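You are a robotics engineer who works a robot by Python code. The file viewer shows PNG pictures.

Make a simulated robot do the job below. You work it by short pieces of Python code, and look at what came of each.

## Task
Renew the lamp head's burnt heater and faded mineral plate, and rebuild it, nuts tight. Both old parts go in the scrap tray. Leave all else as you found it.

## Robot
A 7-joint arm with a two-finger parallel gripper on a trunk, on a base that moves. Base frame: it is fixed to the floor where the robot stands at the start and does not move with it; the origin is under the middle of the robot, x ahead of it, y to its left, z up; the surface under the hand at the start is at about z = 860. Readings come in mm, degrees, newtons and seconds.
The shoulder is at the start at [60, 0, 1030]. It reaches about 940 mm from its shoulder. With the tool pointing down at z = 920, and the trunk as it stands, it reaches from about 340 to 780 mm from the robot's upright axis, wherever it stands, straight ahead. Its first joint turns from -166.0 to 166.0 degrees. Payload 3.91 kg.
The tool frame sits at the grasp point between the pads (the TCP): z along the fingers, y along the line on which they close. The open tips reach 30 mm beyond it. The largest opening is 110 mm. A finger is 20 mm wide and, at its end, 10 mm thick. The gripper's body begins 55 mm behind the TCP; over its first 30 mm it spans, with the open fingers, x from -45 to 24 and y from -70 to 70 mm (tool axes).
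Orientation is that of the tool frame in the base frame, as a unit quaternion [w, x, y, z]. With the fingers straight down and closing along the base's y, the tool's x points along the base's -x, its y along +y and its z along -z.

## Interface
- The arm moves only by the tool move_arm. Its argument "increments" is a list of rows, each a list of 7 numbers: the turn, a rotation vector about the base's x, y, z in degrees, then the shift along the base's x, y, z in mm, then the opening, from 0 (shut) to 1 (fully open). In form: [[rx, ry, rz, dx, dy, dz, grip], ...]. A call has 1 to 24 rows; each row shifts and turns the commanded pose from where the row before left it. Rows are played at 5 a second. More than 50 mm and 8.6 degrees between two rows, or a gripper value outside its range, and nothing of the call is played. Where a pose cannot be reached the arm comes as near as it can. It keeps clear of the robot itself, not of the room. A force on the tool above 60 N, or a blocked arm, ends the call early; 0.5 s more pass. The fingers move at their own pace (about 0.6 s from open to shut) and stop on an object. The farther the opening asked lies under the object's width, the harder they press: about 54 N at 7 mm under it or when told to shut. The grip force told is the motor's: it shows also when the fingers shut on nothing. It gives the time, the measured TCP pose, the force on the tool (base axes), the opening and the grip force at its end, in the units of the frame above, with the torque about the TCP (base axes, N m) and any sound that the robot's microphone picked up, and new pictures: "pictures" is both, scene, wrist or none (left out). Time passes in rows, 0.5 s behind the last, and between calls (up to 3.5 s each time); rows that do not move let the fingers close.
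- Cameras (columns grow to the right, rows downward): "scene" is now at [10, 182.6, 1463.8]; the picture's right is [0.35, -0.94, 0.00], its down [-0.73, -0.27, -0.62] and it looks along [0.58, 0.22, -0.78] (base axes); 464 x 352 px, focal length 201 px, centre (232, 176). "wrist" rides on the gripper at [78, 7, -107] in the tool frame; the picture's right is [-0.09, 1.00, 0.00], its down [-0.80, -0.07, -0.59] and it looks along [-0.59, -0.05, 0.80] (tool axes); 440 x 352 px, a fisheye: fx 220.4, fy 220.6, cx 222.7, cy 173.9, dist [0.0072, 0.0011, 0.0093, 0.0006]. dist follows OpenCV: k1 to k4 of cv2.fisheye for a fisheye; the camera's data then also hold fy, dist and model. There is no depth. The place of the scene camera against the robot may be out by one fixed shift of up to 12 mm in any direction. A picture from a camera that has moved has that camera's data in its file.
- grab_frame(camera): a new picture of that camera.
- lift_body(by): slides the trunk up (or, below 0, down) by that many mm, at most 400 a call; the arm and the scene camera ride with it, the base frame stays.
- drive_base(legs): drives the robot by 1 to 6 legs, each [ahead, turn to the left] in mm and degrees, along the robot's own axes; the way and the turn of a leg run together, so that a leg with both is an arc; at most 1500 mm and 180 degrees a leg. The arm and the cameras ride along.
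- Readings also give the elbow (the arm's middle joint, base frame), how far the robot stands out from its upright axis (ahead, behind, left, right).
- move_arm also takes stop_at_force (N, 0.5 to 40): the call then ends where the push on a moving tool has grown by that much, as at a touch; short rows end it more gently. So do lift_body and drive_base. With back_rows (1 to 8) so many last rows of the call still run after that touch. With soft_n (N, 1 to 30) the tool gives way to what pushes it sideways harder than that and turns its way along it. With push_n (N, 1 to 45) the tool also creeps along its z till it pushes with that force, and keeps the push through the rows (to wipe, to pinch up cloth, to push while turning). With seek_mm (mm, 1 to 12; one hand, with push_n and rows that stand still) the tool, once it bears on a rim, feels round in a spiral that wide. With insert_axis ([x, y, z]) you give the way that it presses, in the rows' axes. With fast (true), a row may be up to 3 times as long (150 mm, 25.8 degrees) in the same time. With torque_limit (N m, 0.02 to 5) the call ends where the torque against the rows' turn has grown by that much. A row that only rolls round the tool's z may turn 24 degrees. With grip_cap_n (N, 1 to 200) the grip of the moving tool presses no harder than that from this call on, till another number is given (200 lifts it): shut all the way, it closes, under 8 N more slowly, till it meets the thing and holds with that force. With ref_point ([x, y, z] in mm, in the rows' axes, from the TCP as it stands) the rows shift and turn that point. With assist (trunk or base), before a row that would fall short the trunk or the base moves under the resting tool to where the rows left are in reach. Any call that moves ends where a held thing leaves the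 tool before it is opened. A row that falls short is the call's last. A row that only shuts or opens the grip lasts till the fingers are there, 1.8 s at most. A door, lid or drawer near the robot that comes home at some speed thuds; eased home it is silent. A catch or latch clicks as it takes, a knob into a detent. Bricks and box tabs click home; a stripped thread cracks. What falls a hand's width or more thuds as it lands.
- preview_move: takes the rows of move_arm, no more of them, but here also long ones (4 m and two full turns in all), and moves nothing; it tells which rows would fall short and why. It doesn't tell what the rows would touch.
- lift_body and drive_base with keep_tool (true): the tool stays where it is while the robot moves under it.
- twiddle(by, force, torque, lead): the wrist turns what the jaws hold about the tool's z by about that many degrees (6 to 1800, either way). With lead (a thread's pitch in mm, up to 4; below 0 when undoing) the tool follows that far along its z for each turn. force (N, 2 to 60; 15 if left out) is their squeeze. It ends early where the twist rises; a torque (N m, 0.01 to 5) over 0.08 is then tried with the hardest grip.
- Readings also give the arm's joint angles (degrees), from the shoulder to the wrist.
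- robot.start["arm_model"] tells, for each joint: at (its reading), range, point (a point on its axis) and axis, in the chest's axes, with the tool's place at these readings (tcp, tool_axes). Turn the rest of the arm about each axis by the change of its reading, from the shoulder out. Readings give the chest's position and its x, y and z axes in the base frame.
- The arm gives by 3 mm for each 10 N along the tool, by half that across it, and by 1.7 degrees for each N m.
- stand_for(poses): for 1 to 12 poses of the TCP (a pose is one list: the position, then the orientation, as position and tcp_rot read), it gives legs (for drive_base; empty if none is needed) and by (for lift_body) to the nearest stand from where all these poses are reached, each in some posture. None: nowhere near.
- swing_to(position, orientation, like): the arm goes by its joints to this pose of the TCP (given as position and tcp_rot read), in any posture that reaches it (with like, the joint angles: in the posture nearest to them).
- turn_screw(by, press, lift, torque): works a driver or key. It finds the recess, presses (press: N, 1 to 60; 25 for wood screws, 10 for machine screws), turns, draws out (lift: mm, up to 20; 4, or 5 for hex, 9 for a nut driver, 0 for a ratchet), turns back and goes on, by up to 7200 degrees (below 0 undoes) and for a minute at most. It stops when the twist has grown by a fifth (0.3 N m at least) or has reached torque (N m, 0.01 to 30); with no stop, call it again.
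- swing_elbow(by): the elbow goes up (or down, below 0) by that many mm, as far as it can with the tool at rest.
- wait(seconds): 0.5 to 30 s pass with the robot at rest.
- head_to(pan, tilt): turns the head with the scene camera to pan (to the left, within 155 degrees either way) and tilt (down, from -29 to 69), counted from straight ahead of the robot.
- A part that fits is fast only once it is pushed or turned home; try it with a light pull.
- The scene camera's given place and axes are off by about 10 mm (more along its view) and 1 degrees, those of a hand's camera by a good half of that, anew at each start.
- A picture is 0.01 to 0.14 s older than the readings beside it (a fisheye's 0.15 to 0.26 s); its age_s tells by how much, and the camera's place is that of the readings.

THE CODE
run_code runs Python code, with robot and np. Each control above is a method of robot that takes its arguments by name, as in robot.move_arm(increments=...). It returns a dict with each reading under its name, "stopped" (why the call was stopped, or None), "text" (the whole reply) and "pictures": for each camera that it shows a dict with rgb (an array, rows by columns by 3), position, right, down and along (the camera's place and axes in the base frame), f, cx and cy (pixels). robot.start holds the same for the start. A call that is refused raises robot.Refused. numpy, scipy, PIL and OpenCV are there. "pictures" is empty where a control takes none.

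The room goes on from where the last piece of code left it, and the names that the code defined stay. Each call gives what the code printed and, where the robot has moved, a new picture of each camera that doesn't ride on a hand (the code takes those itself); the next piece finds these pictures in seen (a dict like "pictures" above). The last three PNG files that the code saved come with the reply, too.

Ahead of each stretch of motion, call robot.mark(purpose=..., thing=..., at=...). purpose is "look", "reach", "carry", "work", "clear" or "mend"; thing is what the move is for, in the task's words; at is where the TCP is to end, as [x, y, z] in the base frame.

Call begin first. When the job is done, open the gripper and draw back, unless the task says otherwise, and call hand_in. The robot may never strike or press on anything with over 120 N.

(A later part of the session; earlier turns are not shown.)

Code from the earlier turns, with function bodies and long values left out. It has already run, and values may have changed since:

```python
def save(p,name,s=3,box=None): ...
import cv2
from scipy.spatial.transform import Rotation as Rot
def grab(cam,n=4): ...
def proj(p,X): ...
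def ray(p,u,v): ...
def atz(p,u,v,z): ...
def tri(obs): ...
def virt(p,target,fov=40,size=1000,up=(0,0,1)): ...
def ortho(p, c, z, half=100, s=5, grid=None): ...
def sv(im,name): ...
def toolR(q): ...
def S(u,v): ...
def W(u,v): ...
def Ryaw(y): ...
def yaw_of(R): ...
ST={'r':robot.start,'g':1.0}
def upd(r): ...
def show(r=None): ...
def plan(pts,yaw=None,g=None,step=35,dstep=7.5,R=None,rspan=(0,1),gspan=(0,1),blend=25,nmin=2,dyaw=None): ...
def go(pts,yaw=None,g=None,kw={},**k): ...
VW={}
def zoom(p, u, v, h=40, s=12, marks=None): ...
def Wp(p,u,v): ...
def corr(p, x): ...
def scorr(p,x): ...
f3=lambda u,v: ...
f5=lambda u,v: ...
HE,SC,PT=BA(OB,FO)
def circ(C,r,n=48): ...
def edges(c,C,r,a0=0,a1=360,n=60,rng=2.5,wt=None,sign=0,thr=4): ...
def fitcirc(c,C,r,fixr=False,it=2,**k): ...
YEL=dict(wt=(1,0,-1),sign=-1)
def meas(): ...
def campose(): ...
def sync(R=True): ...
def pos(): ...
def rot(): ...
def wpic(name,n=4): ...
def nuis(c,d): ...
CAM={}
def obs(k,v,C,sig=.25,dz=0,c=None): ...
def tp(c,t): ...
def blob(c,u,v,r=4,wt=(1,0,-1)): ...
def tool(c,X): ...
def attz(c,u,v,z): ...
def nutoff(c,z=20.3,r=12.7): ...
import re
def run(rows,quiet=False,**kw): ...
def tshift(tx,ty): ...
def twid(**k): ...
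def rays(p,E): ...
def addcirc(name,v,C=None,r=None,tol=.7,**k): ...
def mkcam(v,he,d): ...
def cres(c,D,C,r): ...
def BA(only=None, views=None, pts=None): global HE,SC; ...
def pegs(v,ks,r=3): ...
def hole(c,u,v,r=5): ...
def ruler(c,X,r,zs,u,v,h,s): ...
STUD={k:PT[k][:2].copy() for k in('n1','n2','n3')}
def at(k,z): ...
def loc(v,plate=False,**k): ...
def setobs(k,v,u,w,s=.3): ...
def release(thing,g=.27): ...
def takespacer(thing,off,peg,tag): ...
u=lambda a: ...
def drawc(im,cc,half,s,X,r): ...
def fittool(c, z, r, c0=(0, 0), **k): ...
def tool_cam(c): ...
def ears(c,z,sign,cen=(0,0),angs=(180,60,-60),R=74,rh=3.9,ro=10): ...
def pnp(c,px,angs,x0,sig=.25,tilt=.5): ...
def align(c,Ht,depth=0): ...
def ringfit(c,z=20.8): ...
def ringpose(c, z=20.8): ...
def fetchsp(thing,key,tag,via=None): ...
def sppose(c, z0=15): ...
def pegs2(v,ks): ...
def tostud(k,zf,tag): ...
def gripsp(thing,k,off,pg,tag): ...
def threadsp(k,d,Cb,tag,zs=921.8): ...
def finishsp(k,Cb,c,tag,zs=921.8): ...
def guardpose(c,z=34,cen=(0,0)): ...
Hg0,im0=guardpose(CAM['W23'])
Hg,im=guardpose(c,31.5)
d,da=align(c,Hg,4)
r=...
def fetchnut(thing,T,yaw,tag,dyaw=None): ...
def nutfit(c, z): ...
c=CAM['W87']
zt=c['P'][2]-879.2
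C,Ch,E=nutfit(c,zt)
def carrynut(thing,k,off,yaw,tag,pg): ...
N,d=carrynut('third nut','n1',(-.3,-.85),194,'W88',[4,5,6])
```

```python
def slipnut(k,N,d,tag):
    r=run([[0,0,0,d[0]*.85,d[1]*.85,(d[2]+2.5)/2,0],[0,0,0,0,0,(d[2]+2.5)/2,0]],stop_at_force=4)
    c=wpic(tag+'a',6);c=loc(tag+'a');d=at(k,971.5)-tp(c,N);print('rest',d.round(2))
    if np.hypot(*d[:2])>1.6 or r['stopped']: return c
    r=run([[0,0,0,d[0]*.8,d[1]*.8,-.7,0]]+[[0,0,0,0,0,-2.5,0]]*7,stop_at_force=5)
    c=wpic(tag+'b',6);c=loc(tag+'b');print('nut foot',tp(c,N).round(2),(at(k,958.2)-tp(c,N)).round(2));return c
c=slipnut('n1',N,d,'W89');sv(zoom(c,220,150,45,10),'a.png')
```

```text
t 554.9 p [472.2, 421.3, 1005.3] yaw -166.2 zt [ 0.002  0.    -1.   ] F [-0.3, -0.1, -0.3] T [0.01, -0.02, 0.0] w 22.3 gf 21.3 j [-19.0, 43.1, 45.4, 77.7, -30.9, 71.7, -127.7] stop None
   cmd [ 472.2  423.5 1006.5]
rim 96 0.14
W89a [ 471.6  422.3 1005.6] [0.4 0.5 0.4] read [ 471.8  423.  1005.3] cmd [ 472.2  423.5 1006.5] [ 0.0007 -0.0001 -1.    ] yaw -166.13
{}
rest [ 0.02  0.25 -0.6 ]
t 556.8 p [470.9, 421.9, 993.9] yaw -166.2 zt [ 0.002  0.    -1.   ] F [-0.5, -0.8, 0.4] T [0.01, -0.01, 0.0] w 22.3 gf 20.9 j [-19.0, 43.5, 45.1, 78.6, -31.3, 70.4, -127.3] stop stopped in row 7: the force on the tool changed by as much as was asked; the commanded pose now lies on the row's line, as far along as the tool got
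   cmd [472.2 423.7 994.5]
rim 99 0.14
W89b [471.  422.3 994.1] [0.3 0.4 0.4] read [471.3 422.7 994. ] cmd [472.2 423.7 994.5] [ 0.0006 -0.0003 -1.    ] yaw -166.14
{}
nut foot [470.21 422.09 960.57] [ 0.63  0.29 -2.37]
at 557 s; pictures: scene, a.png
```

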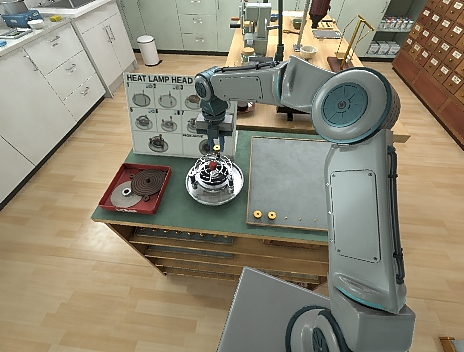

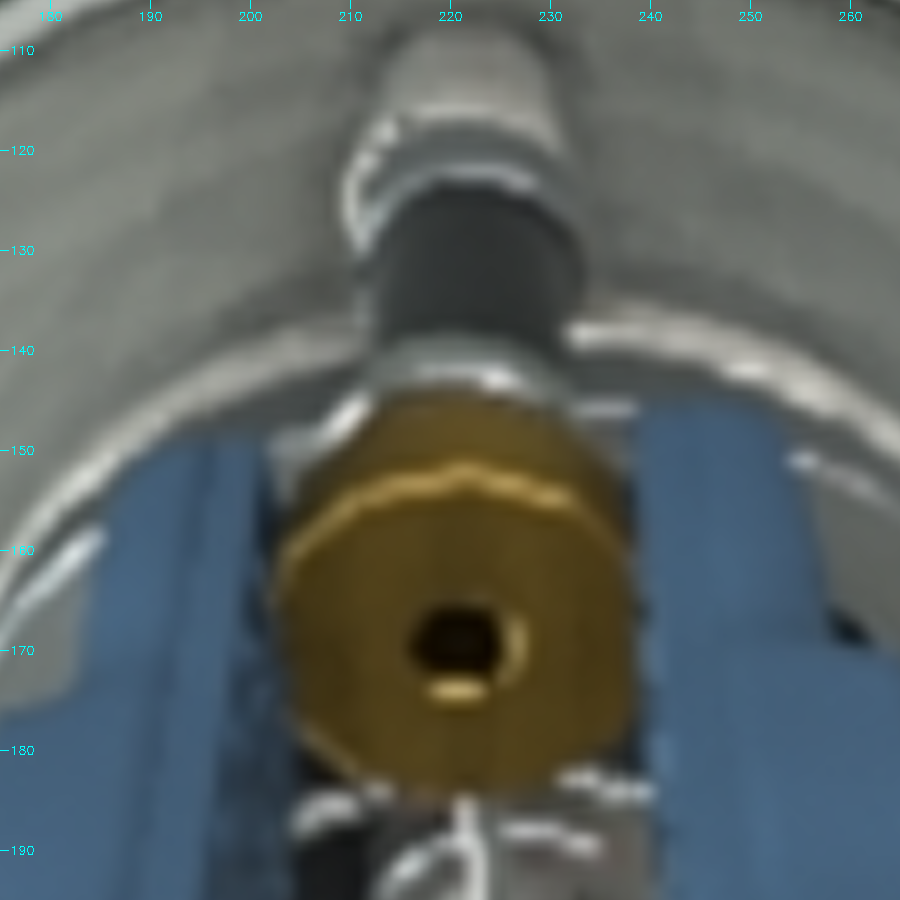

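```python
robot.mark(purpose='work',thing='third nut',at=[471,422,991])
r=twid(by=1440,force=15,torque=0.5,lead=1.0);print(r['text'])
def nutz(k,tag):
    c=wpic(tag,6);c=loc(tag)
    # height at which the nut's top is centred on the stud
    C,rr,E,e=fitcirc(c,at(k,973.5),12.75,it=4,rng=3.5,**YEL);uv=proj(c,C);dd=ray(c,*uv)
    t=((STUD[k]-c['position'][:2])@dd[:2])/(dd[:2]@dd[:2]);X=c['position']+t*dd;print('nut top',X.round(2),'r',round(rr,2),'in tool',tool(c,X).round(2))
    sv(zoom(c,220,160,45,10,E),'a.png');return c
c=nutz('n1','W90')
```

```text
t 621.8 p [471.4, 422.4, 987.7] yaw -116.5 zt [-0.011  0.003 -1.   ] F [0.2, -0.1, -0.1] T [0.05, -0.01, 0.0] w 35.9 gf 0.0 j [-59.1, 38.5, -21.7, 78.4, 15.2, 66.2, 151.9] stop None
{'mean force': [0.22, -0.38, 0.02], 'fingers rolled': 1210.0, 'strokes': 8}
clock: 621.8
position: [471.4, 422.4, 987.7]
tcp_rot: [-0.004, 0.85, 0.526, -0.004]
force: [0.2, -0.1, -0.1]
mean force: [0.22, -0.38, 0.02]
ft_torque: [0.05, -0.01, 0.0]
gripper_width: 35.9
grasp_force: 0.0
joint angles: [-59.1, 38.5, -21.7, 78.4, 15.2, 66.2, 151.9]
elbow: [210.2, 215.6, 1302.9]
trunk travel left (down, up): [-474.0, 136.0]
robot x, y, heading: [2.1, 2.7, 0.1]
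stands out: [537.0, 250.0, 516.0, 258.0]
chest position: [-0.9, 0.5, 1028.6]
chest axes: [[1.0, 0.0001, 0.0], [-0.0001, 1.0, -0.0003], [0.0, 0.0003, 1.0]]
head pan, tilt: [20.5, 51.6]
fingers rolled: 1210.0
strokes: 8
rim 87 0.21
W90 [471.4 423.1 989.5] [0.3 0.4 0.5] read [470.9 423.  988.3] cmd [472.2 423.7 988.3] [-0.0086  0.0027 -1.    ] yaw -116.51
{}
nut top [470.77 422.42 972.63] r 12.8 in tool [-0.88 -0.05 16.84]
at 622 s; pictures: scene, a.png
```

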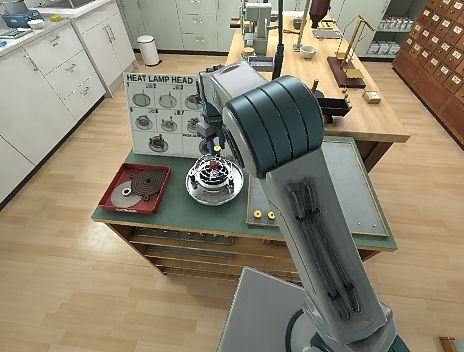

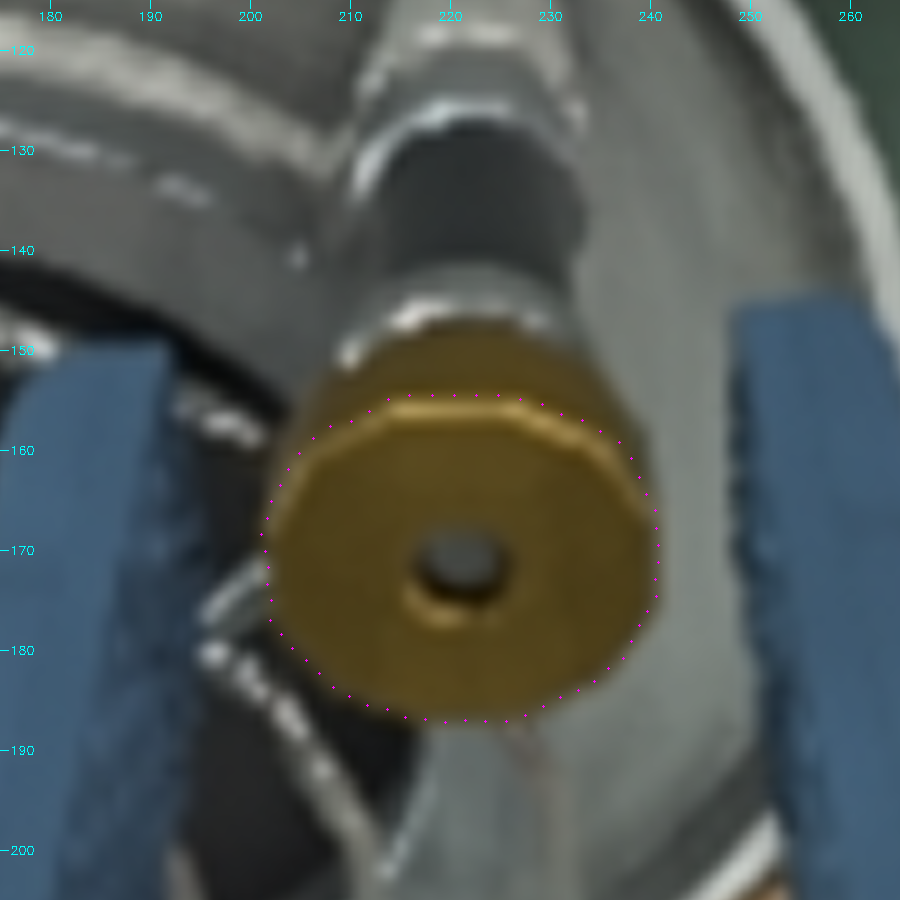

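```python
import inspect
c=wpic('W91',6);c=loc('W91')
print(c['P'],yaw_of(c['Rt']),c['Rt'][:,2])
from PIL import Image
Image.fromarray(np.clip(c['rgb'],0,255).astype(np.uint8)).resize((1100,880),Image.LANCZOS).save('w.png')
s=robot.grab_frame(camera='scene');print(s.keys())
```

```text
rim 86 0.21
W91 [471.3 423.1 989.5] [0.3 0.4 0.5] read [470.9 423.  988.3] cmd [472.2 423.7 988.3] [-0.0084  0.0032 -1.    ] yaw -116.51
{}
[471.34356644 423.10876289 989.45585514] -116.51001716005449 [-0.00843032  0.00320119 -0.99995934]
dict_keys(['stopped', 'text', 'taken', 'pictures'])
at 622 s; pictures: w.png
```

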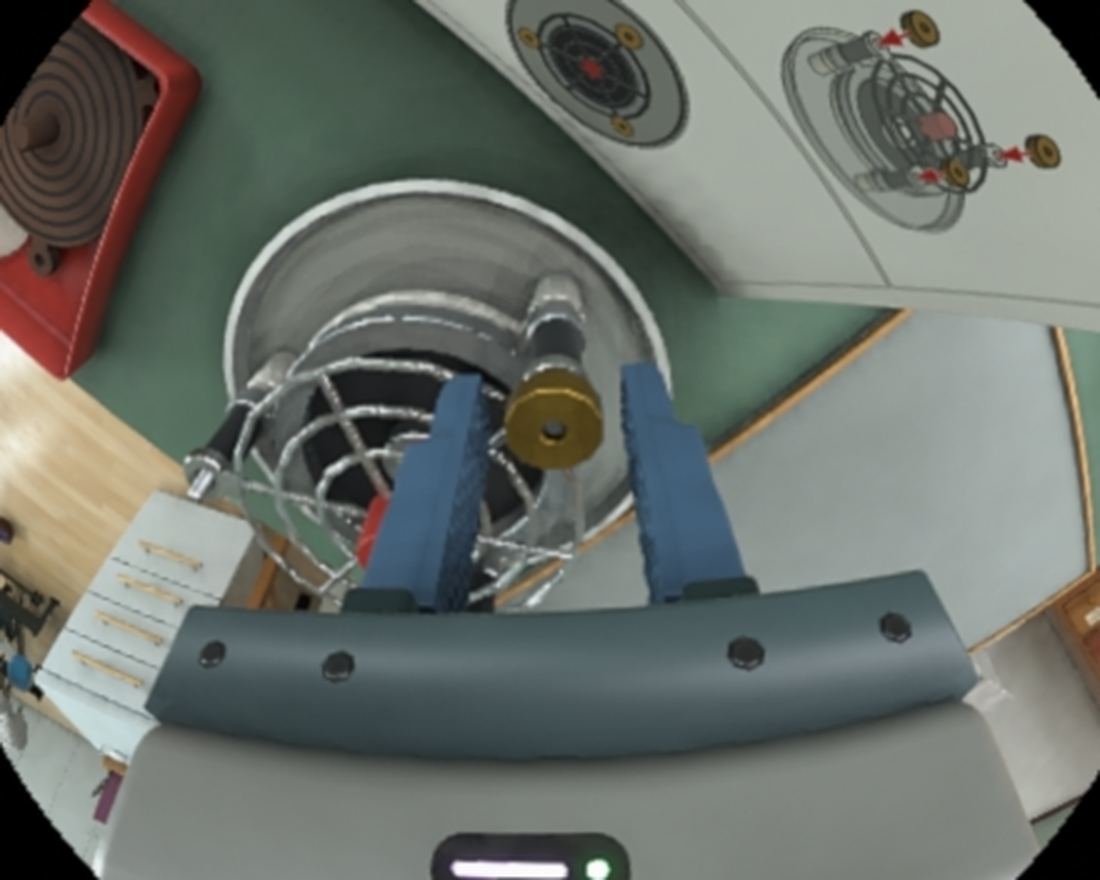

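```python
robot.mark(purpose='work',thing='far nut',at=[471,422,992])
c=CAM['W91']
# level the tool and raise it slightly
dR=Rot.from_matrix(Ryaw(yaw_of(c['Rt']))@c['Rt'].T).as_rotvec(degrees=True);print(dR)
r=run([[dR[0]*.7,dR[1]*.7,0,-.3,-.5,3.0,ST['g']]])
ST['cR']=Ryaw(yaw_of(rot()))
r=twid(by=360,force=15,torque=0.5,lead=1.0)
print(r['text'])
c=nutz('n1','W92')
```

```text
[-0.18341591 -0.48302887  0.00023092]
t 622.2 p [471.0, 422.9, 991.2] yaw -116.5 zt [-0.     0.004 -1.   ] F [0.2, 0.1, 0.9] T [0.01, -0.01, 0.0] w 35.9 gf 0.1 j [-59.3, 38.1, -21.9, 78.8, 15.0, 65.8, 152.0] stop None
   cmd [471.9 423.2 991.3]
t 649.6 p [470.5, 423.0, 990.9] yaw -116.7 zt [-0.002  0.011 -1.   ] F [-0.2, -0.2, 1.3] T [-0.03, -0.01, -0.01] w 37.2 gf 0.0 j [-59.2, 37.9, -21.7, 79.0, 14.9, 65.5, 152.3] stop None
{'mean force': [-0.32, -0.02, -0.38], 'fingers rolled': 360.0, 'strokes': 3}
clock: 649.6
position: [470.5, 423.0, 990.9]
tcp_rot: [-0.005, 0.851, 0.525, 0.002]
force: [-0.2, -0.2, 1.3]
mean force: [-0.32, -0.02, -0.38]
ft_torque: [-0.03, -0.01, -0.01]
gripper_width: 37.2
grasp_force: 0.0
joint angles: [-59.2, 37.9, -21.7, 79.0, 14.9, 65.5, 152.3]
elbow: [208.7, 218.5, 1307.8]
trunk travel left (down, up): [-474.0, 136.0]
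robot x, y, heading: [2.1, 2.7, 0.1]
stands out: [536.0, 250.0, 514.0, 258.0]
chest position: [-0.8, 0.5, 1028.6]
chest axes: [[1.0, 0.0, 0.0], [0.0, 1.0, -0.0002], [0.0, 0.0002, 1.0]]
head pan, tilt: [20.5, 51.6]
fingers rolled: 360.0
strokes: 3
rim 88 0.18
W92 [470.8 422.4 992. ] [0.4 0.5 0.5] read [470.  423.  991.7] cmd [471.9 423.2 991. ] [-0.0003  0.0062 -1.    ] yaw -116.78
{}
nut top [470.73 422.45 972.13] r 12.84 in tool [-0.14 -0.03 19.83]
at 650 s; pictures: scene, a.png
```

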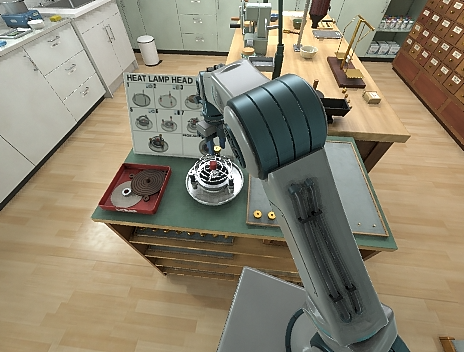

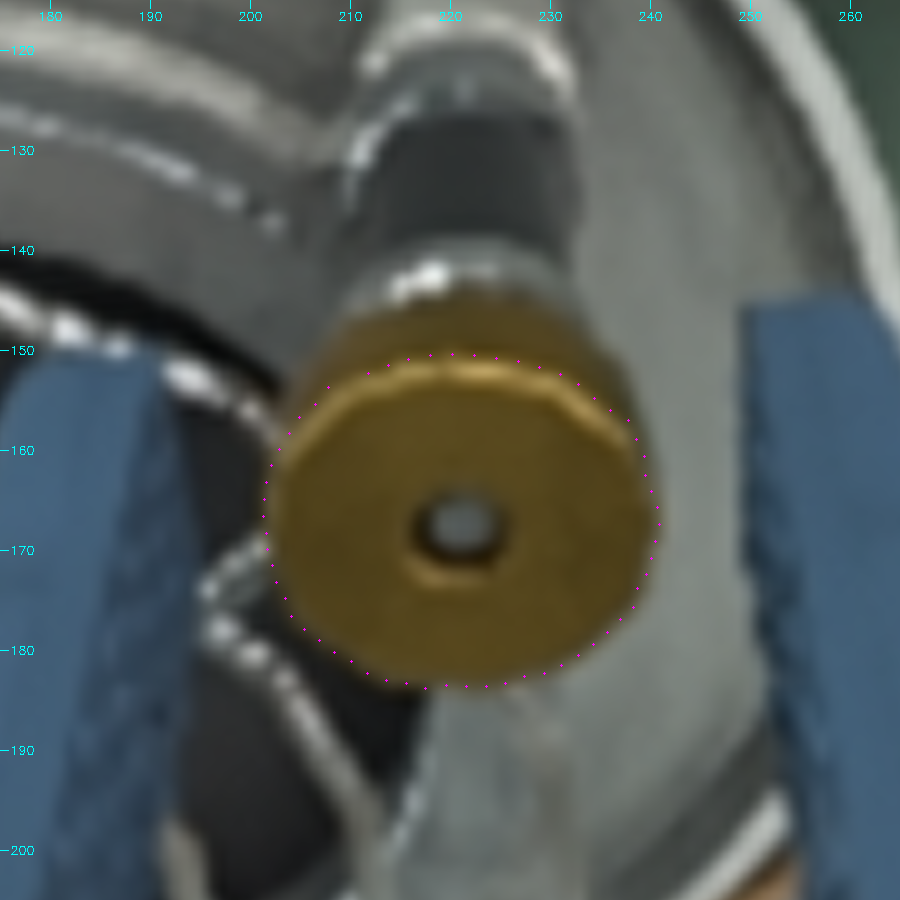

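```python
print(list(VW.keys()))
def nz(k,tag,z0=973.5):
    c=CAM[tag]
    C,rr,E,e=fitcirc(c,at(k,z0),12.75,it=4,rng=3.5,**YEL);uv=proj(c,C);dd=ray(c,*uv)
    t=((STUD[k]-c['position'][:2])@dd[:2])/(dd[:2]@dd[:2]);X=c['position']+t*dd
    return X,rr,e,c['P']
for t in CAM:
    c=CAM[t]
    for k in STUD:
        if np.hypot(*(c['P'][:2]-STUD[k]))<6 and c['P'][2]<1015:
            try:
                X,rr,e,P=nz(k,t);print(t,k,X.round(2),round(rr,2),round(e,2),P.round(1),round(yaw_of(c['Rt'])),VW[t]['w'])
            except Exception as ex: print(t,k,'err')
```

```text
['W0', 'W1', 'W2', 'W3', 'W4', 'W5', 'W6', 'W7', 'W8', 'W9', 'W10', 'W11', 'W12', 'W13', 'W14', 'W15', 'W16', 'W17', 'W18', 'W19', 'W20', 'W21', 'W22', 'W23', 'W24', 'W25', 'W26', 'W27', 'W28', 'W29', 'W30', 'W31a', 'W31', 'W32', 'W33', 'W34a', 'W34', 'W35', 'W36', 'W37', 'W38', 'W39', 'W40', 'W41', 'W42', 'W43', 'W44', 'W45', 'W46', 'W47', 'W48', 'W49', 'W50', 'W51', 'W52', 'W53', 'W54', 'W55', 'W56', 'W57', 'W58', 'W59', 'W60', 'W61', 'W62', 'W63', 'W64', 'W65', 'W66', 'W67', 'W68', 'W69', 'W70', 'W71a', 'W71b', 'W72', 'W73', 'W74', 'W75', 'W76a', 'W76b', 'W76c', 'W77', 'W78', 'W79', 'W80', 'W81', 'W82a', 'W82b', 'W82c', 'W83', 'W84', 'W85', 'W86', 'W87', 'W88g', 'W88', 'W89a', 'W89b', 'W90', 'W91', 'W92']
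W2 n3 [375.9  335.98 972.53] 12.65 0.15 [ 376.8  333.6 1014.4] 71 44.3
W3 n3 [375.97 335.95 972.69] 12.66 0.16 [374.3 335.3 993. ] 71 39.9
W4 n3 [375.95 335.96 972.72] 12.48 0.17 [375.9 335.6 992.8] 71 23.3
W5 n3 [376.32 335.79 974.6 ] 12.97 0.17 [376.4 335.7 994.4] -108 37.6
W6 n3 [375.71 336.07 972.78] 12.14 0.38 [ 375.8  335.3 1001.1] -108 22.9
Traceback (most recent call last):
  File "code99", line 10, in <module>
    if np.hypot(*(c['P'][:2]-STUD[k]))<6 and c['P'][2]<1015:
                  ~^^^^^
KeyError: 'P'
at 650 s; pictures: none, as the robot has not moved
```

```python
for t in CAM:
    c=CAM[t]
    if 'P' not in c or t not in VW: continue
    n=int(re.sub(r'\D','',t))
    if 18<n<88: continue
    for k in STUD:
        if np.hypot(*(c['P'][:2]-STUD[k]))<6 and c['P'][2]<1015:
            try:
                X,rr,e,P=nz(k,t);print(t,k,X.round(2),round(rr,2),round(e,2),P.round(1),round(yaw_of(c['Rt'])),VW[t]['w'])
            except Exception as ex: print(t,k,'err')
ims=[]
for t in ['W3','W90','W91','W92']:
    c=CAM[t];k='n3' if t=='W3' else 'n1';uv=proj(c,at(k,968))
    ims.append(np.array(zoom(c,int(uv[0]),int(uv[1]),32,8)))
print([i.shape for i in ims])
Image.fromarray(np.vstack([np.hstack(ims[:2]),np.hstack(ims[2:])]).astype(np.uint8)).save('a.png')
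```

```text
W2 n3 [375.9  335.98 972.53] 12.65 0.15 [ 376.8  333.6 1014.4] 71 44.3
W3 n3 [375.97 335.95 972.69] 12.66 0.16 [374.3 335.3 993. ] 71 39.9
W4 n3 [375.95 335.96 972.72] 12.48 0.17 [375.9 335.6 992.8] 71 23.3
W5 n3 [376.32 335.79 974.6 ] 12.97 0.17 [376.4 335.7 994.4] -108 37.6
W6 n3 [375.71 336.07 972.78] 12.14 0.38 [ 375.8  335.3 1001.1] -108 22.9
W10 n2 [348.84 460.78 972.62] 12.65 0.14 [347.6 460.6 992.4] 14 36.5
W9 n2 [348.85 460.74 972.59] 12.75 0.15 [345.9 458.6 992.8] 15 39.5
W11 n2 [348.52 460.99 976.13] 13.16 0.15 [348.  460.2 995. ] -104 37.5
W12 n2 [348.37 461.04 972.4 ] 12.44 0.78 [348.3 460.6 999.5] -104 22.6
W15 n1 [470.72 422.44 973.07] 12.71 0.15 [471.2 422.7 995.6] 70 39.6
W16 n1 [470.79 422.43 975.55] 13.16 0.17 [470.6 422.5 994.3] -128 37.5
W17 n1 [470.74 422.47 972.43] 12.35 0.39 [470.8 422.3 999.4] -128 22.7
W88 n1 [470.85 422.33 967.93] 13.19 0.24 [ 470.9  421.5 1013.1] -166 22.3
W89a n1 [470.81 422.58 976.86] 12.57 0.32 [ 471.6  422.3 1005.6] -166 22.3
W89b n1 [470.85 422.3  975.48] 13.32 0.24 [471.  422.3 994.1] -166 22.3
W90 n1 [470.77 422.42 972.63] 12.8 0.16 [471.4 423.1 989.5] -117 35.9
W91 n1 [470.75 422.44 972.66] 12.81 0.14 [471.3 423.1 989.5] -117 35.9
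W92 n1 [470.73 422.45 972.13] 12.84 0.12 [470.8 422.4 992. ] -117 37.2
[(512, 512, 3), (512, 512, 3), (512, 512, 3), (512, 512, 3)]
at 650 s; pictures: a.png
```

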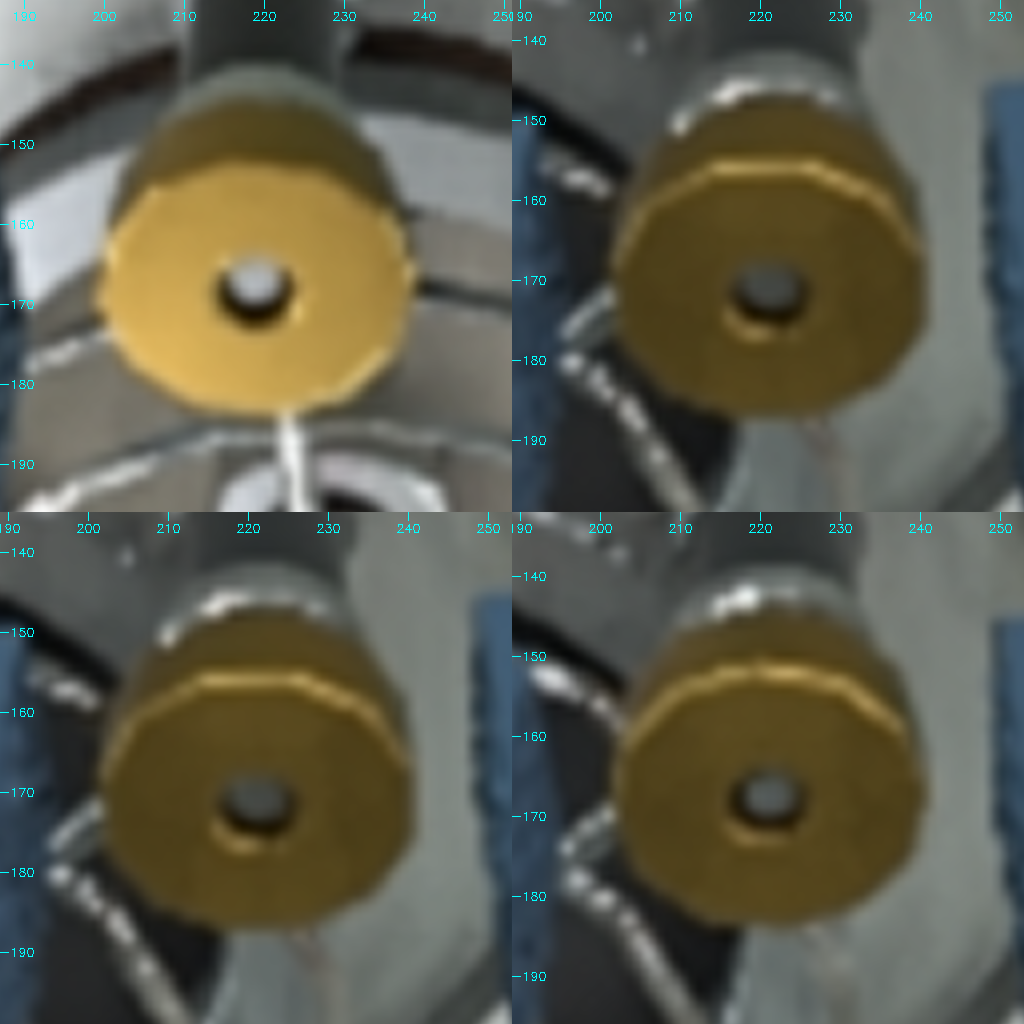

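```python
robot.mark(purpose='work',thing='far nut',at=[471,422,992])
g=ST['g']
r=run([[0,0,24,0,0,0,g]]*6+[[0,0,0,0,0,0,0.0],[0,0,0,0,0,0,0.0]],grip_cap_n=45)
print(r['text'])
r=run([[0,0,-6,0,0,-1/60,0.0]]*24,torque_limit=0.4)
print(r['text'])
```

```text
t 652.3 p [471.5, 422.8, 992.2] yaw 27.5 zt [-0.001 -0.004 -1.   ] F [0.8, -1.7, 0.2] T [0.02, -0.04, 0.24] w 23.3 gf 43.0 j [-39.4, 37.0, 10.0, 78.3, -6.6, 65.6, 22.7] stop None
   cmd [471.9 423.2 991. ]
   {'mean force': [0.07, -0.58, 0.69]}
clock: 652.3
position: [471.5, 422.8, 992.2]
tcp_rot: [-0.001, -0.238, 0.971, -0.002]
force: [0.8, -1.7, 0.2]
mean force: [0.07, -0.58, 0.69]
ft_torque: [0.02, -0.04, 0.24]
gripper_width: 23.3
grasp_force: 43.0
joint angles: [-39.4, 37.0, 10.0, 78.3, -6.6, 65.6, 22.7]
elbow: [256.7, 169.9, 1310.5]
joints allow a turn about the tool's z of: [190.0, -220.0]
trunk travel left (down, up): [-474.0, 136.0]
robot x, y, heading: [2.1, 2.7, 0.1]
stands out: [527.0, 250.0, 483.0, 258.0]
chest position: [-0.9, 0.4, 1028.6]
chest axes: [[1.0, 0.0, 0.0], [0.0, 1.0, -0.0001], [0.0, 0.0001, 1.0]]
head pan, tilt: [20.5, 51.6]
t 659.0 p [471.7, 422.7, 991.9] yaw -116.2 zt [-0.001  0.006 -1.   ] F [-0.4, -0.3, 0.5] T [-0.01, 0.01, 0.3] w 23.8 gf 44.8 j [-59.1, 37.9, -21.5, 79.0, 14.6, 65.6, 151.9] stop None
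   cmd [471.9 423.2 990.6]
clock: 659.0
position: [471.7, 422.7, 991.9]
tcp_rot: [-0.003, 0.849, 0.528, 0.001]
force: [-0.4, -0.3, 0.5]
ft_torque: [-0.01, 0.01, 0.3]
gripper_width: 23.8
grasp_force: 44.8
joint angles: [-59.1, 37.9, -21.5, 79.0, 14.6, 65.6, 151.9]
elbow: [203.7, 218.9, 1306.9]
joints allow a turn about the tool's z of: [40.0, -360.0]
trunk travel left (down, up): [-474.0, 136.0]
robot x, y, heading: [2.1, 2.7, 0.1]
stands out: [535.0, 250.0, 514.0, 258.0]
chest position: [-0.9, 0.5, 1028.6]
chest axes: [[1.0, 0.0002, 0.0], [-0.0002, 1.0, -0.0003], [0.0, 0.0003, 1.0]]
head pan, tilt: [20.5, 51.6]
at 659 s; pictures: scene
```

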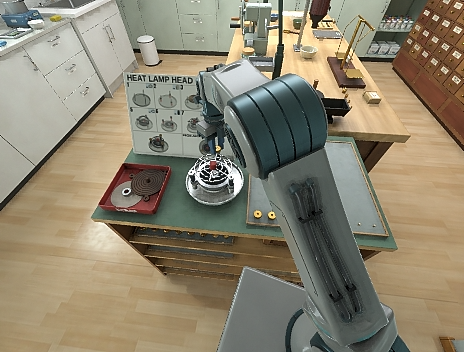

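```python
c=nutz('n1','W93')
ims=[]
for t in ['W15','W91','W92','W93']:
    c=CAM[t];k='n1'
    # rectified top view of the nut's top plane, in base axes
    n=400;s=0.1;xs=(np.arange(n)-n/2)*s
    X,Y=np.meshgrid(xs,xs);Pw=np.stack([STUD[k][0]+X.ravel(),STUD[k][1]-Y.ravel(),np.full(n*n,972.5)],1)
    uv=proj(c,Pw).reshape(n,n,2).astype(np.float32)
    ims.append(cv2.remap(np.clip(c['rgb'],0,255).astype(np.uint8),uv[...,0],uv[...,1],cv2.INTER_CUBIC))
Image.fromarray(np.vstack([np.hstack(ims[:2]),np.hstack(ims[2:])])).save('b.png')
r=robot.grab_frame(camera='wrist');print(r['text'])
```

```text
rim 93 0.17
W93 [471.2 419.8 992.4] [0.3 0.5 0.4] read [470.6 423.1 992.2] cmd [471.9 423.2 990.6] [ 0.0015  0.0051 -1.    ] yaw -116.15
{}
nut top [472.1  421.6  974.96] r 12.9 in tool [ 1.9   0.07 17.44]
taken
at 659 s; pictures: a.png, b.png
```

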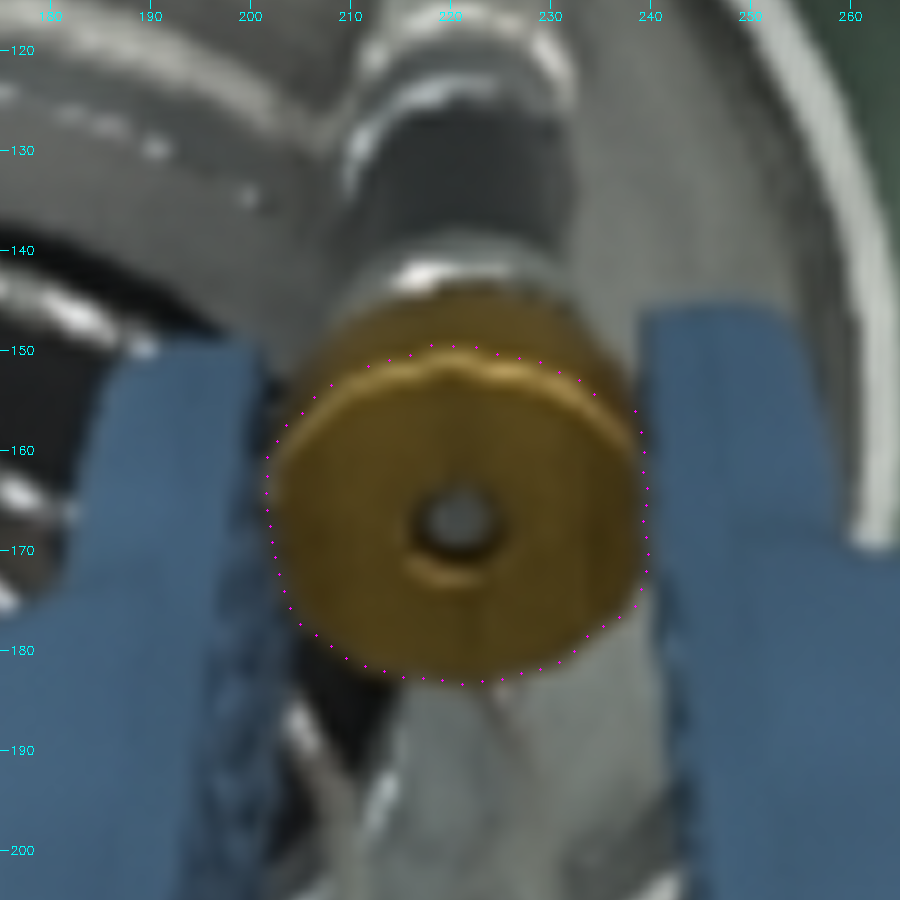

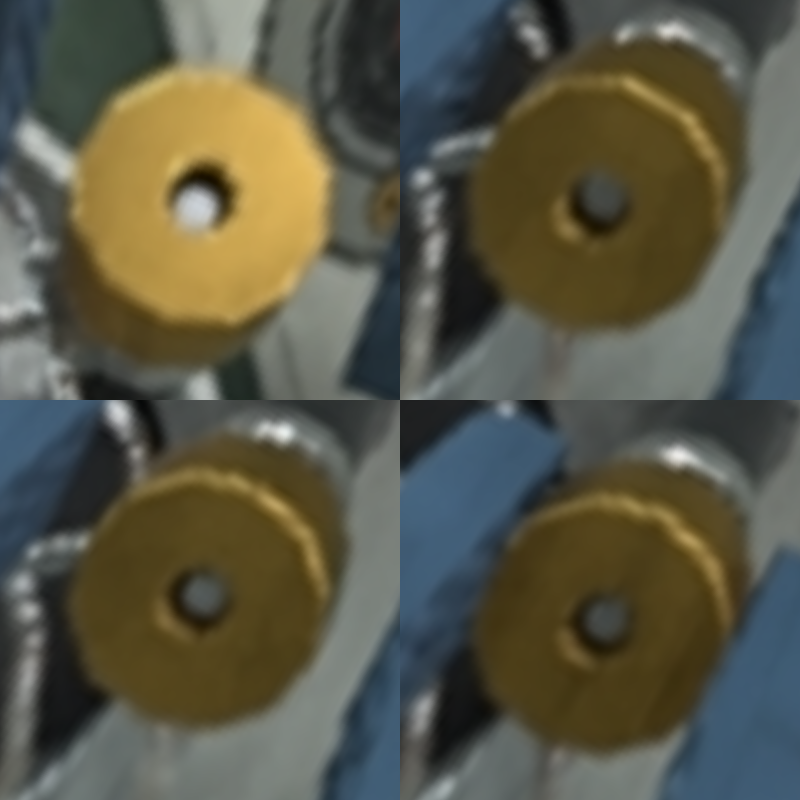

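```python
a=np.clip(VW['W92']['rgb'],0,255).astype(np.uint8);b=np.clip(VW['W93']['rgb'],0,255).astype(np.uint8)
A=cv2.resize(a,None,fx=2.4,fy=2.4,interpolation=cv2.INTER_CUBIC);B=cv2.resize(b,None,fx=2.4,fy=2.4,interpolation=cv2.INTER_CUBIC)
ga=cv2.cvtColor(A,cv2.COLOR_RGB2GRAY);gb=cv2.cvtColor(B,cv2.COLOR_RGB2GRAY)
Image.fromarray(np.dstack([ga,gb,gb])).save('a.png')
Image.fromarray(B).save('b.png')
```

```text
at 659 s; pictures: a.png, b.png
```

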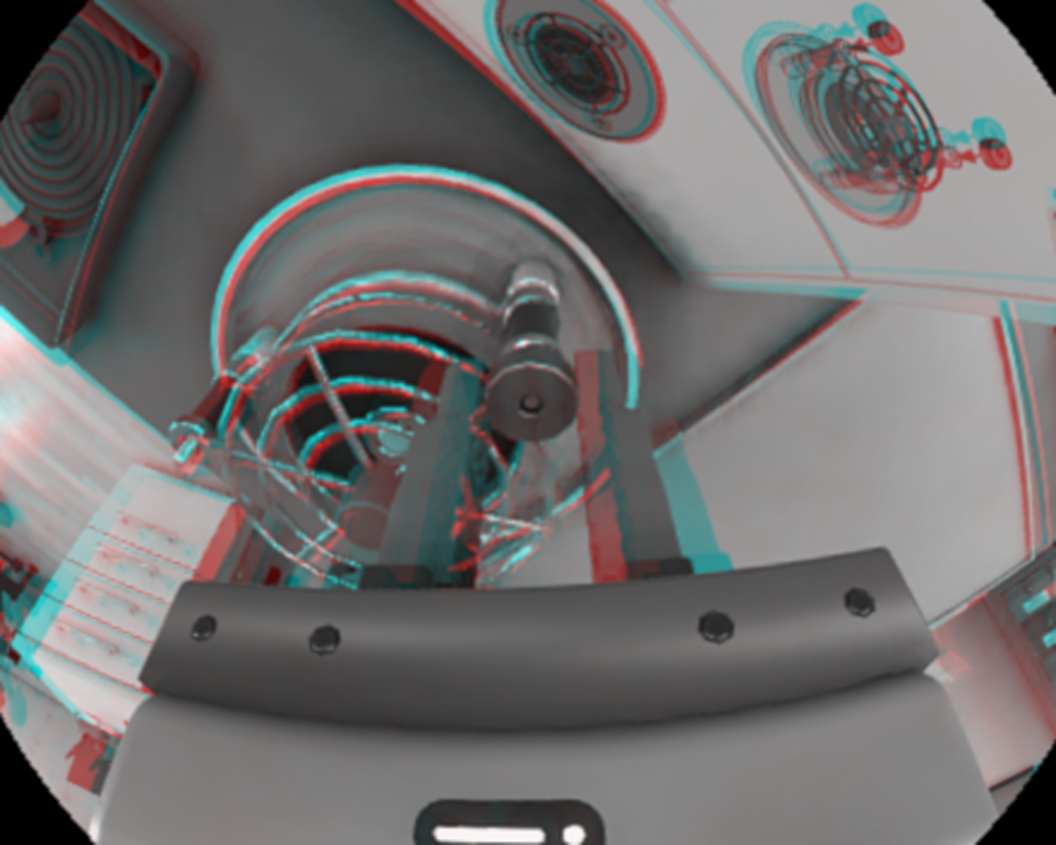

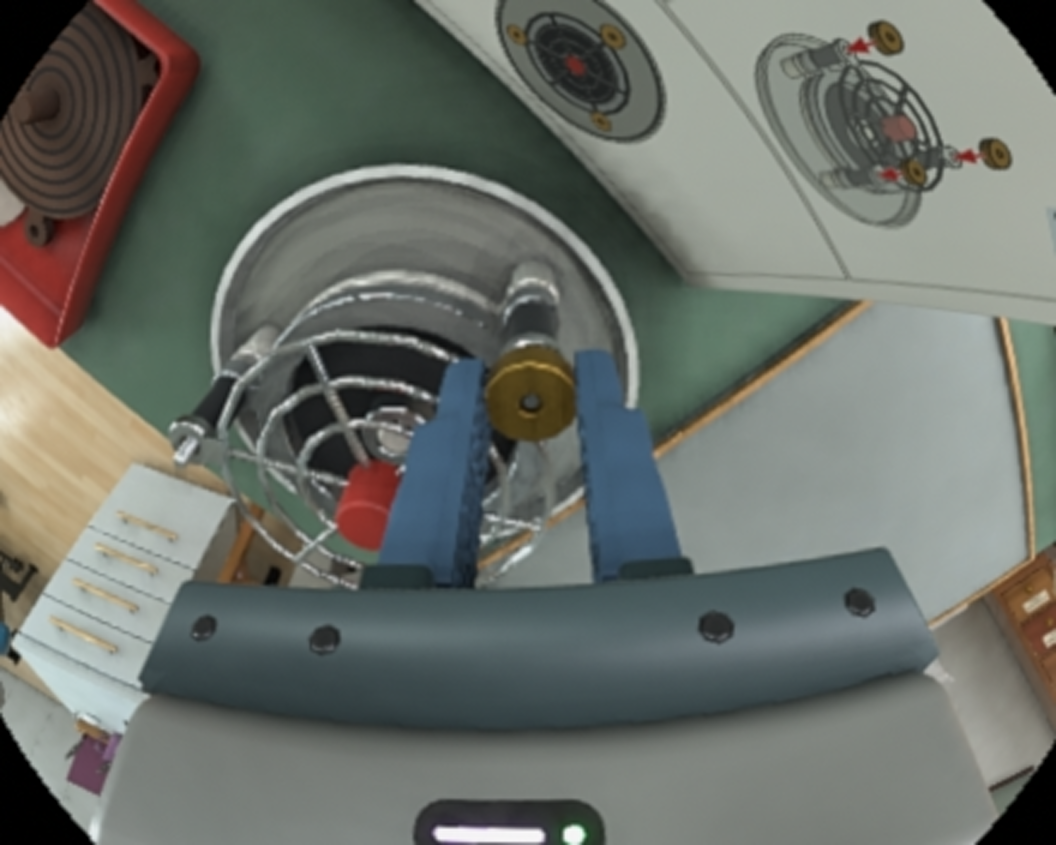

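```python
robot.mark(purpose='work',thing='far nut',at=[471,422,992])
r=run([[0,0,0,0,0,0,0.0]]+[[0,0,-3,0,0,0,0.0]]*4,torque_limit=0.5,grip_cap_n=200)
if not r['stopped']: r=run([[0,0,-3,0,0,0,0.0]]*3,torque_limit=0.4)
if not r['stopped']: r=run([[0,0,-3,0,0,0,0.0]]*3,torque_limit=0.4)
print(r['text'])
c=wpic('W94',6);sv(zoom(c,220,160,45,10),'a.png')
```

```text
t 660.6 p [471.6, 422.5, 991.9] yaw -128.6 zt [ 0.003  0.008 -1.   ] F [-0.4, -1.0, 0.2] T [0.0, 0.04, -0.06] w 23.2 gf 53.4 j [-60.8, 38.3, -24.3, 79.1, 16.5, 65.7, 163.1] stop None
   cmd [471.9 423.2 990.6]
t 661.6 p [469.4, 421.5, 992.5] yaw -137.7 zt [ 0.004  0.006 -1.   ] F [-1.0, -0.5, -0.5] T [0.01, 0.0, -0.01] w 21.9 gf 48.3 j [-63.2, 38.8, -28.1, 79.2, 19.0, 66.2, 170.5] stop None
   cmd [471.9 423.2 990.6]
t 662.6 p [469.4, 421.6, 992.4] yaw -141.7 zt [ 0.002  0.007 -1.   ] F [-0.1, -0.1, -0.1] T [-0.05, -0.04, 0.04] w 21.9 gf 48.1 j [-66.5, 40.2, -33.9, 79.2, 23.2, 67.2, 171.7] stop stopped in row 3: the torque grew by the amount asked; the commanded pose is now the measured one
   cmd [468.9 422.9 992.4]
clock: 662.6
position: [469.4, 421.6, 992.4]
tcp_rot: [-0.003, 0.945, 0.328, 0.002]
force: [-0.1, -0.1, -0.1]
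ft_torque: [-0.05, -0.04, 0.04]
gripper_width: 21.9
grasp_force: 48.1
joint angles: [-66.5, 40.2, -33.9, 79.2, 23.2, 67.2, 171.7]
elbow: [186.0, 238.0, 1301.5]
joints allow a turn about the tool's z of: [20.0, -360.0]
trunk travel left (down, up): [-474.0, 136.0]
robot x, y, heading: [2.1, 2.7, 0.1]
stands out: [562.0, 250.0, 486.0, 258.0]
chest position: [-0.1, 0.2, 1028.7]
chest axes: [[1.0, 0.0001, 0.0002], [-0.0001, 1.0, -0.0004], [-0.0002, 0.0004, 1.0]]
head pan, tilt: [20.5, 51.6]
stopped in row 3: the torque grew by the amount asked; the commanded pose is now the measured one
at 663 s; pictures: scene, a.png
```

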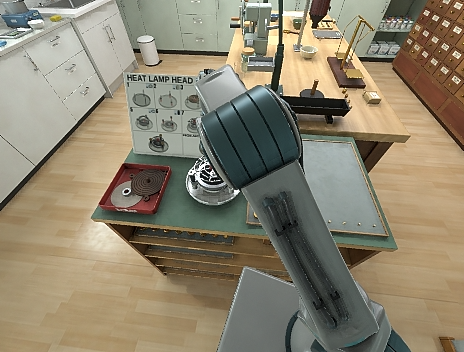

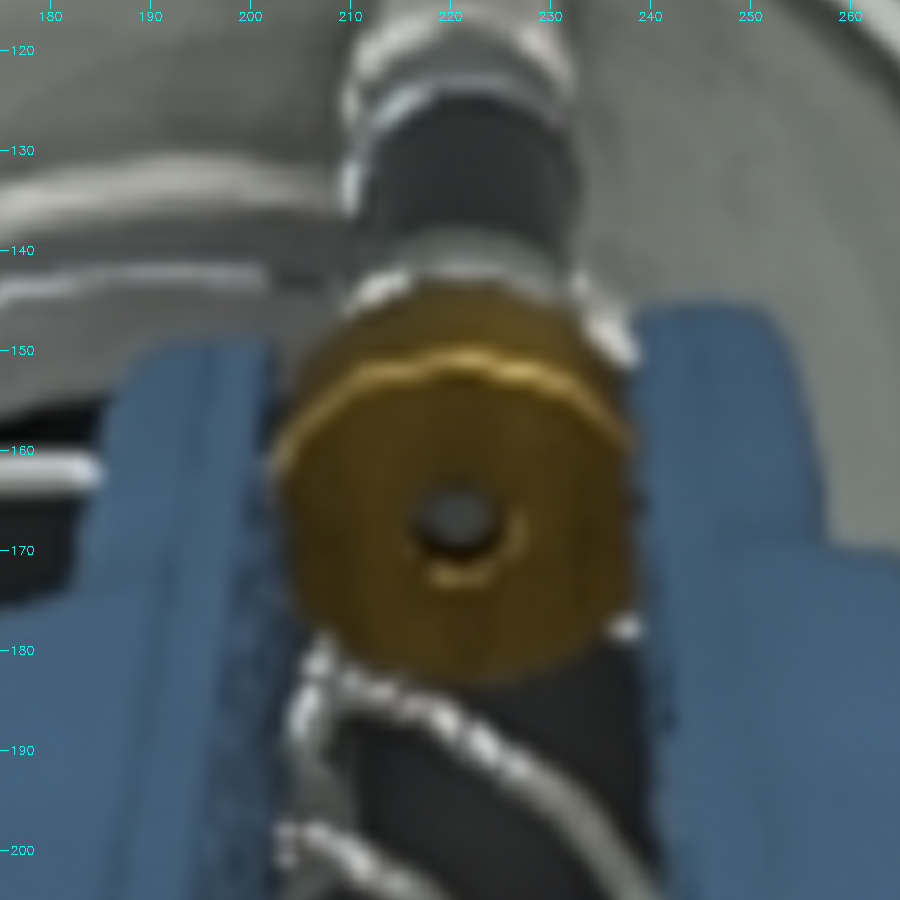

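```python
release('far nut',0.32)
c=nutz('n1','W95')
print(ST['cp'],yaw_of(rot()),rot()[:,2])
ST['cp']=c['P']+[0.6,0.4,-0.8];ST['cR']=c['Rt'].copy()
print(robot.preview_move(increments=[[0,0,0,0,0,38,.32],[0,0,155.7,-133,-240,-70,.32],[0,0,0,0,0,-60,.32]])['text'])
```

```text
rim 90 0.14
W95 [470.5 422.1 991.8] [0.3 0.5 0.4] read [469.1 423.  992.1] cmd [468.9 422.9 992.4] [ 0.0042  0.0052 -1.    ] yaw -141.64
{}
nut top [470.77 422.49 972.41] r 12.89 in tool [ 0.32 -0.17 19.42]
[468.89039405 422.91188423 992.3894707 ] -141.69754212398928 [ 0.00254848  0.00722451 -0.99997066]
every row is in reach
at 663 s; pictures: scene, a.png
```

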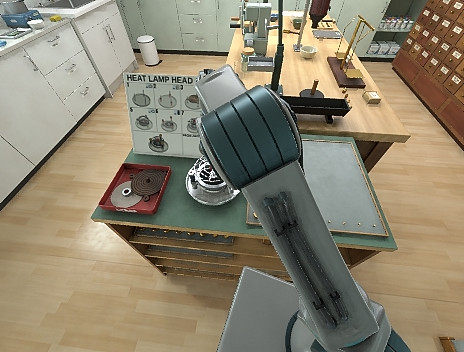

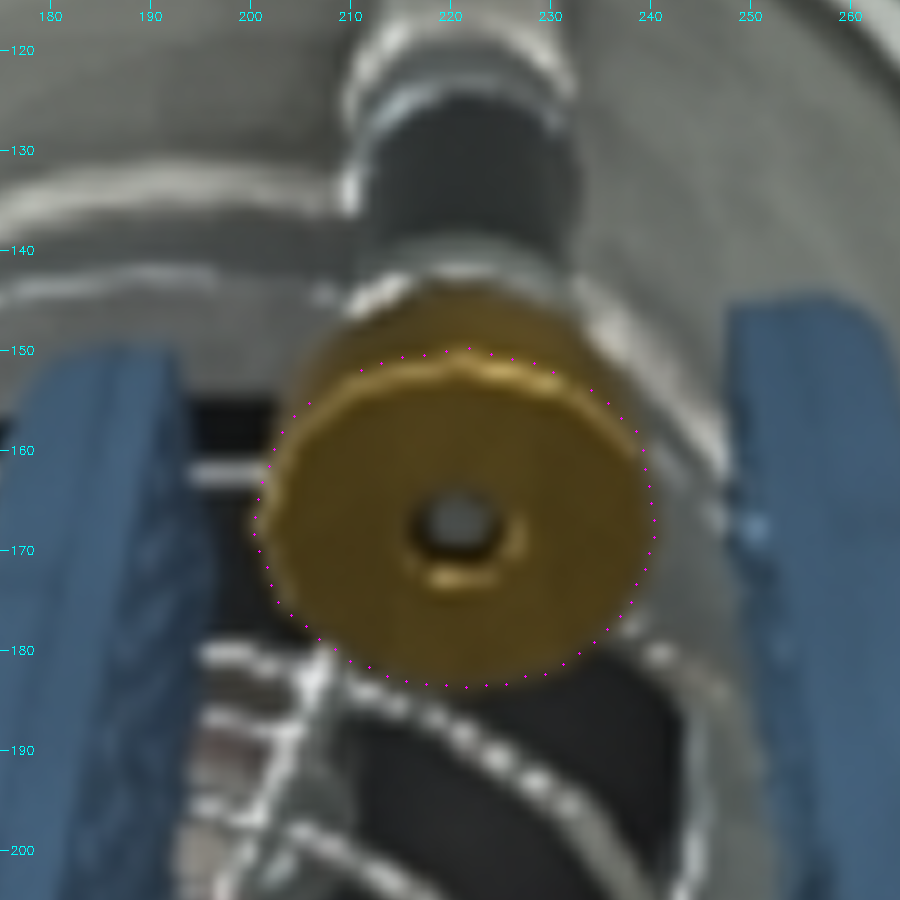

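```python
c=fetchnut('second nut',[338.6,183.2,899.8],14,'W96',dyaw=14-yaw_of(rot()))
M=pegs('W96',[3,4,5],r=4);BA(views=['W96']);c=CAM['W96'];zt=c['P'][2]-879.2;print('zt',zt)
C,Ch,E=nutfit(c,zt)
sv(zoom(c,220,160,45,10,E),'a.png')
sv(zoom(c,220,176,175,3,M),'b.png')
```

```text
t 670.4 p [338.3, 182.6, 909.5] yaw 13.8 zt [ 0.    -0.002 -1.   ] F [0.0, -0.3, -0.8] T [0.01, -0.01, 0.05] w 35.0 gf 0.1 j [-47.0, 12.5, -14.9, 136.2, 5.7, 31.9, 13.8] stop None
   cmd [338.6 183.2 908.8]
t 671.4 p [338.3, 182.9, 900.9] yaw 13.8 zt [ 0.    -0.002 -1.   ] F [0.1, 0.6, -0.2] T [0.02, 0.02, 0.01] w 35.0 gf 0.0 j [-46.7, 13.7, -14.5, 136.5, 6.4, 30.4, 13.2] stop None
   cmd [338.6 183.2 899.8]
W96 [337.8 183.9 901.3] [0.5 0.3 0.6] read [337.5 182.7 901. ] cmd [338.6 183.2 899.8] [ 0.0015 -0.0036 -1.    ] yaw 13.82
{}
zt 22.06254538203825
nut [ 0.97 -0.18 22.06] 0.1 bore [ 0.96 -0.12 22.06] 0.3
at 671 s; pictures: scene, a.png, b.png
```

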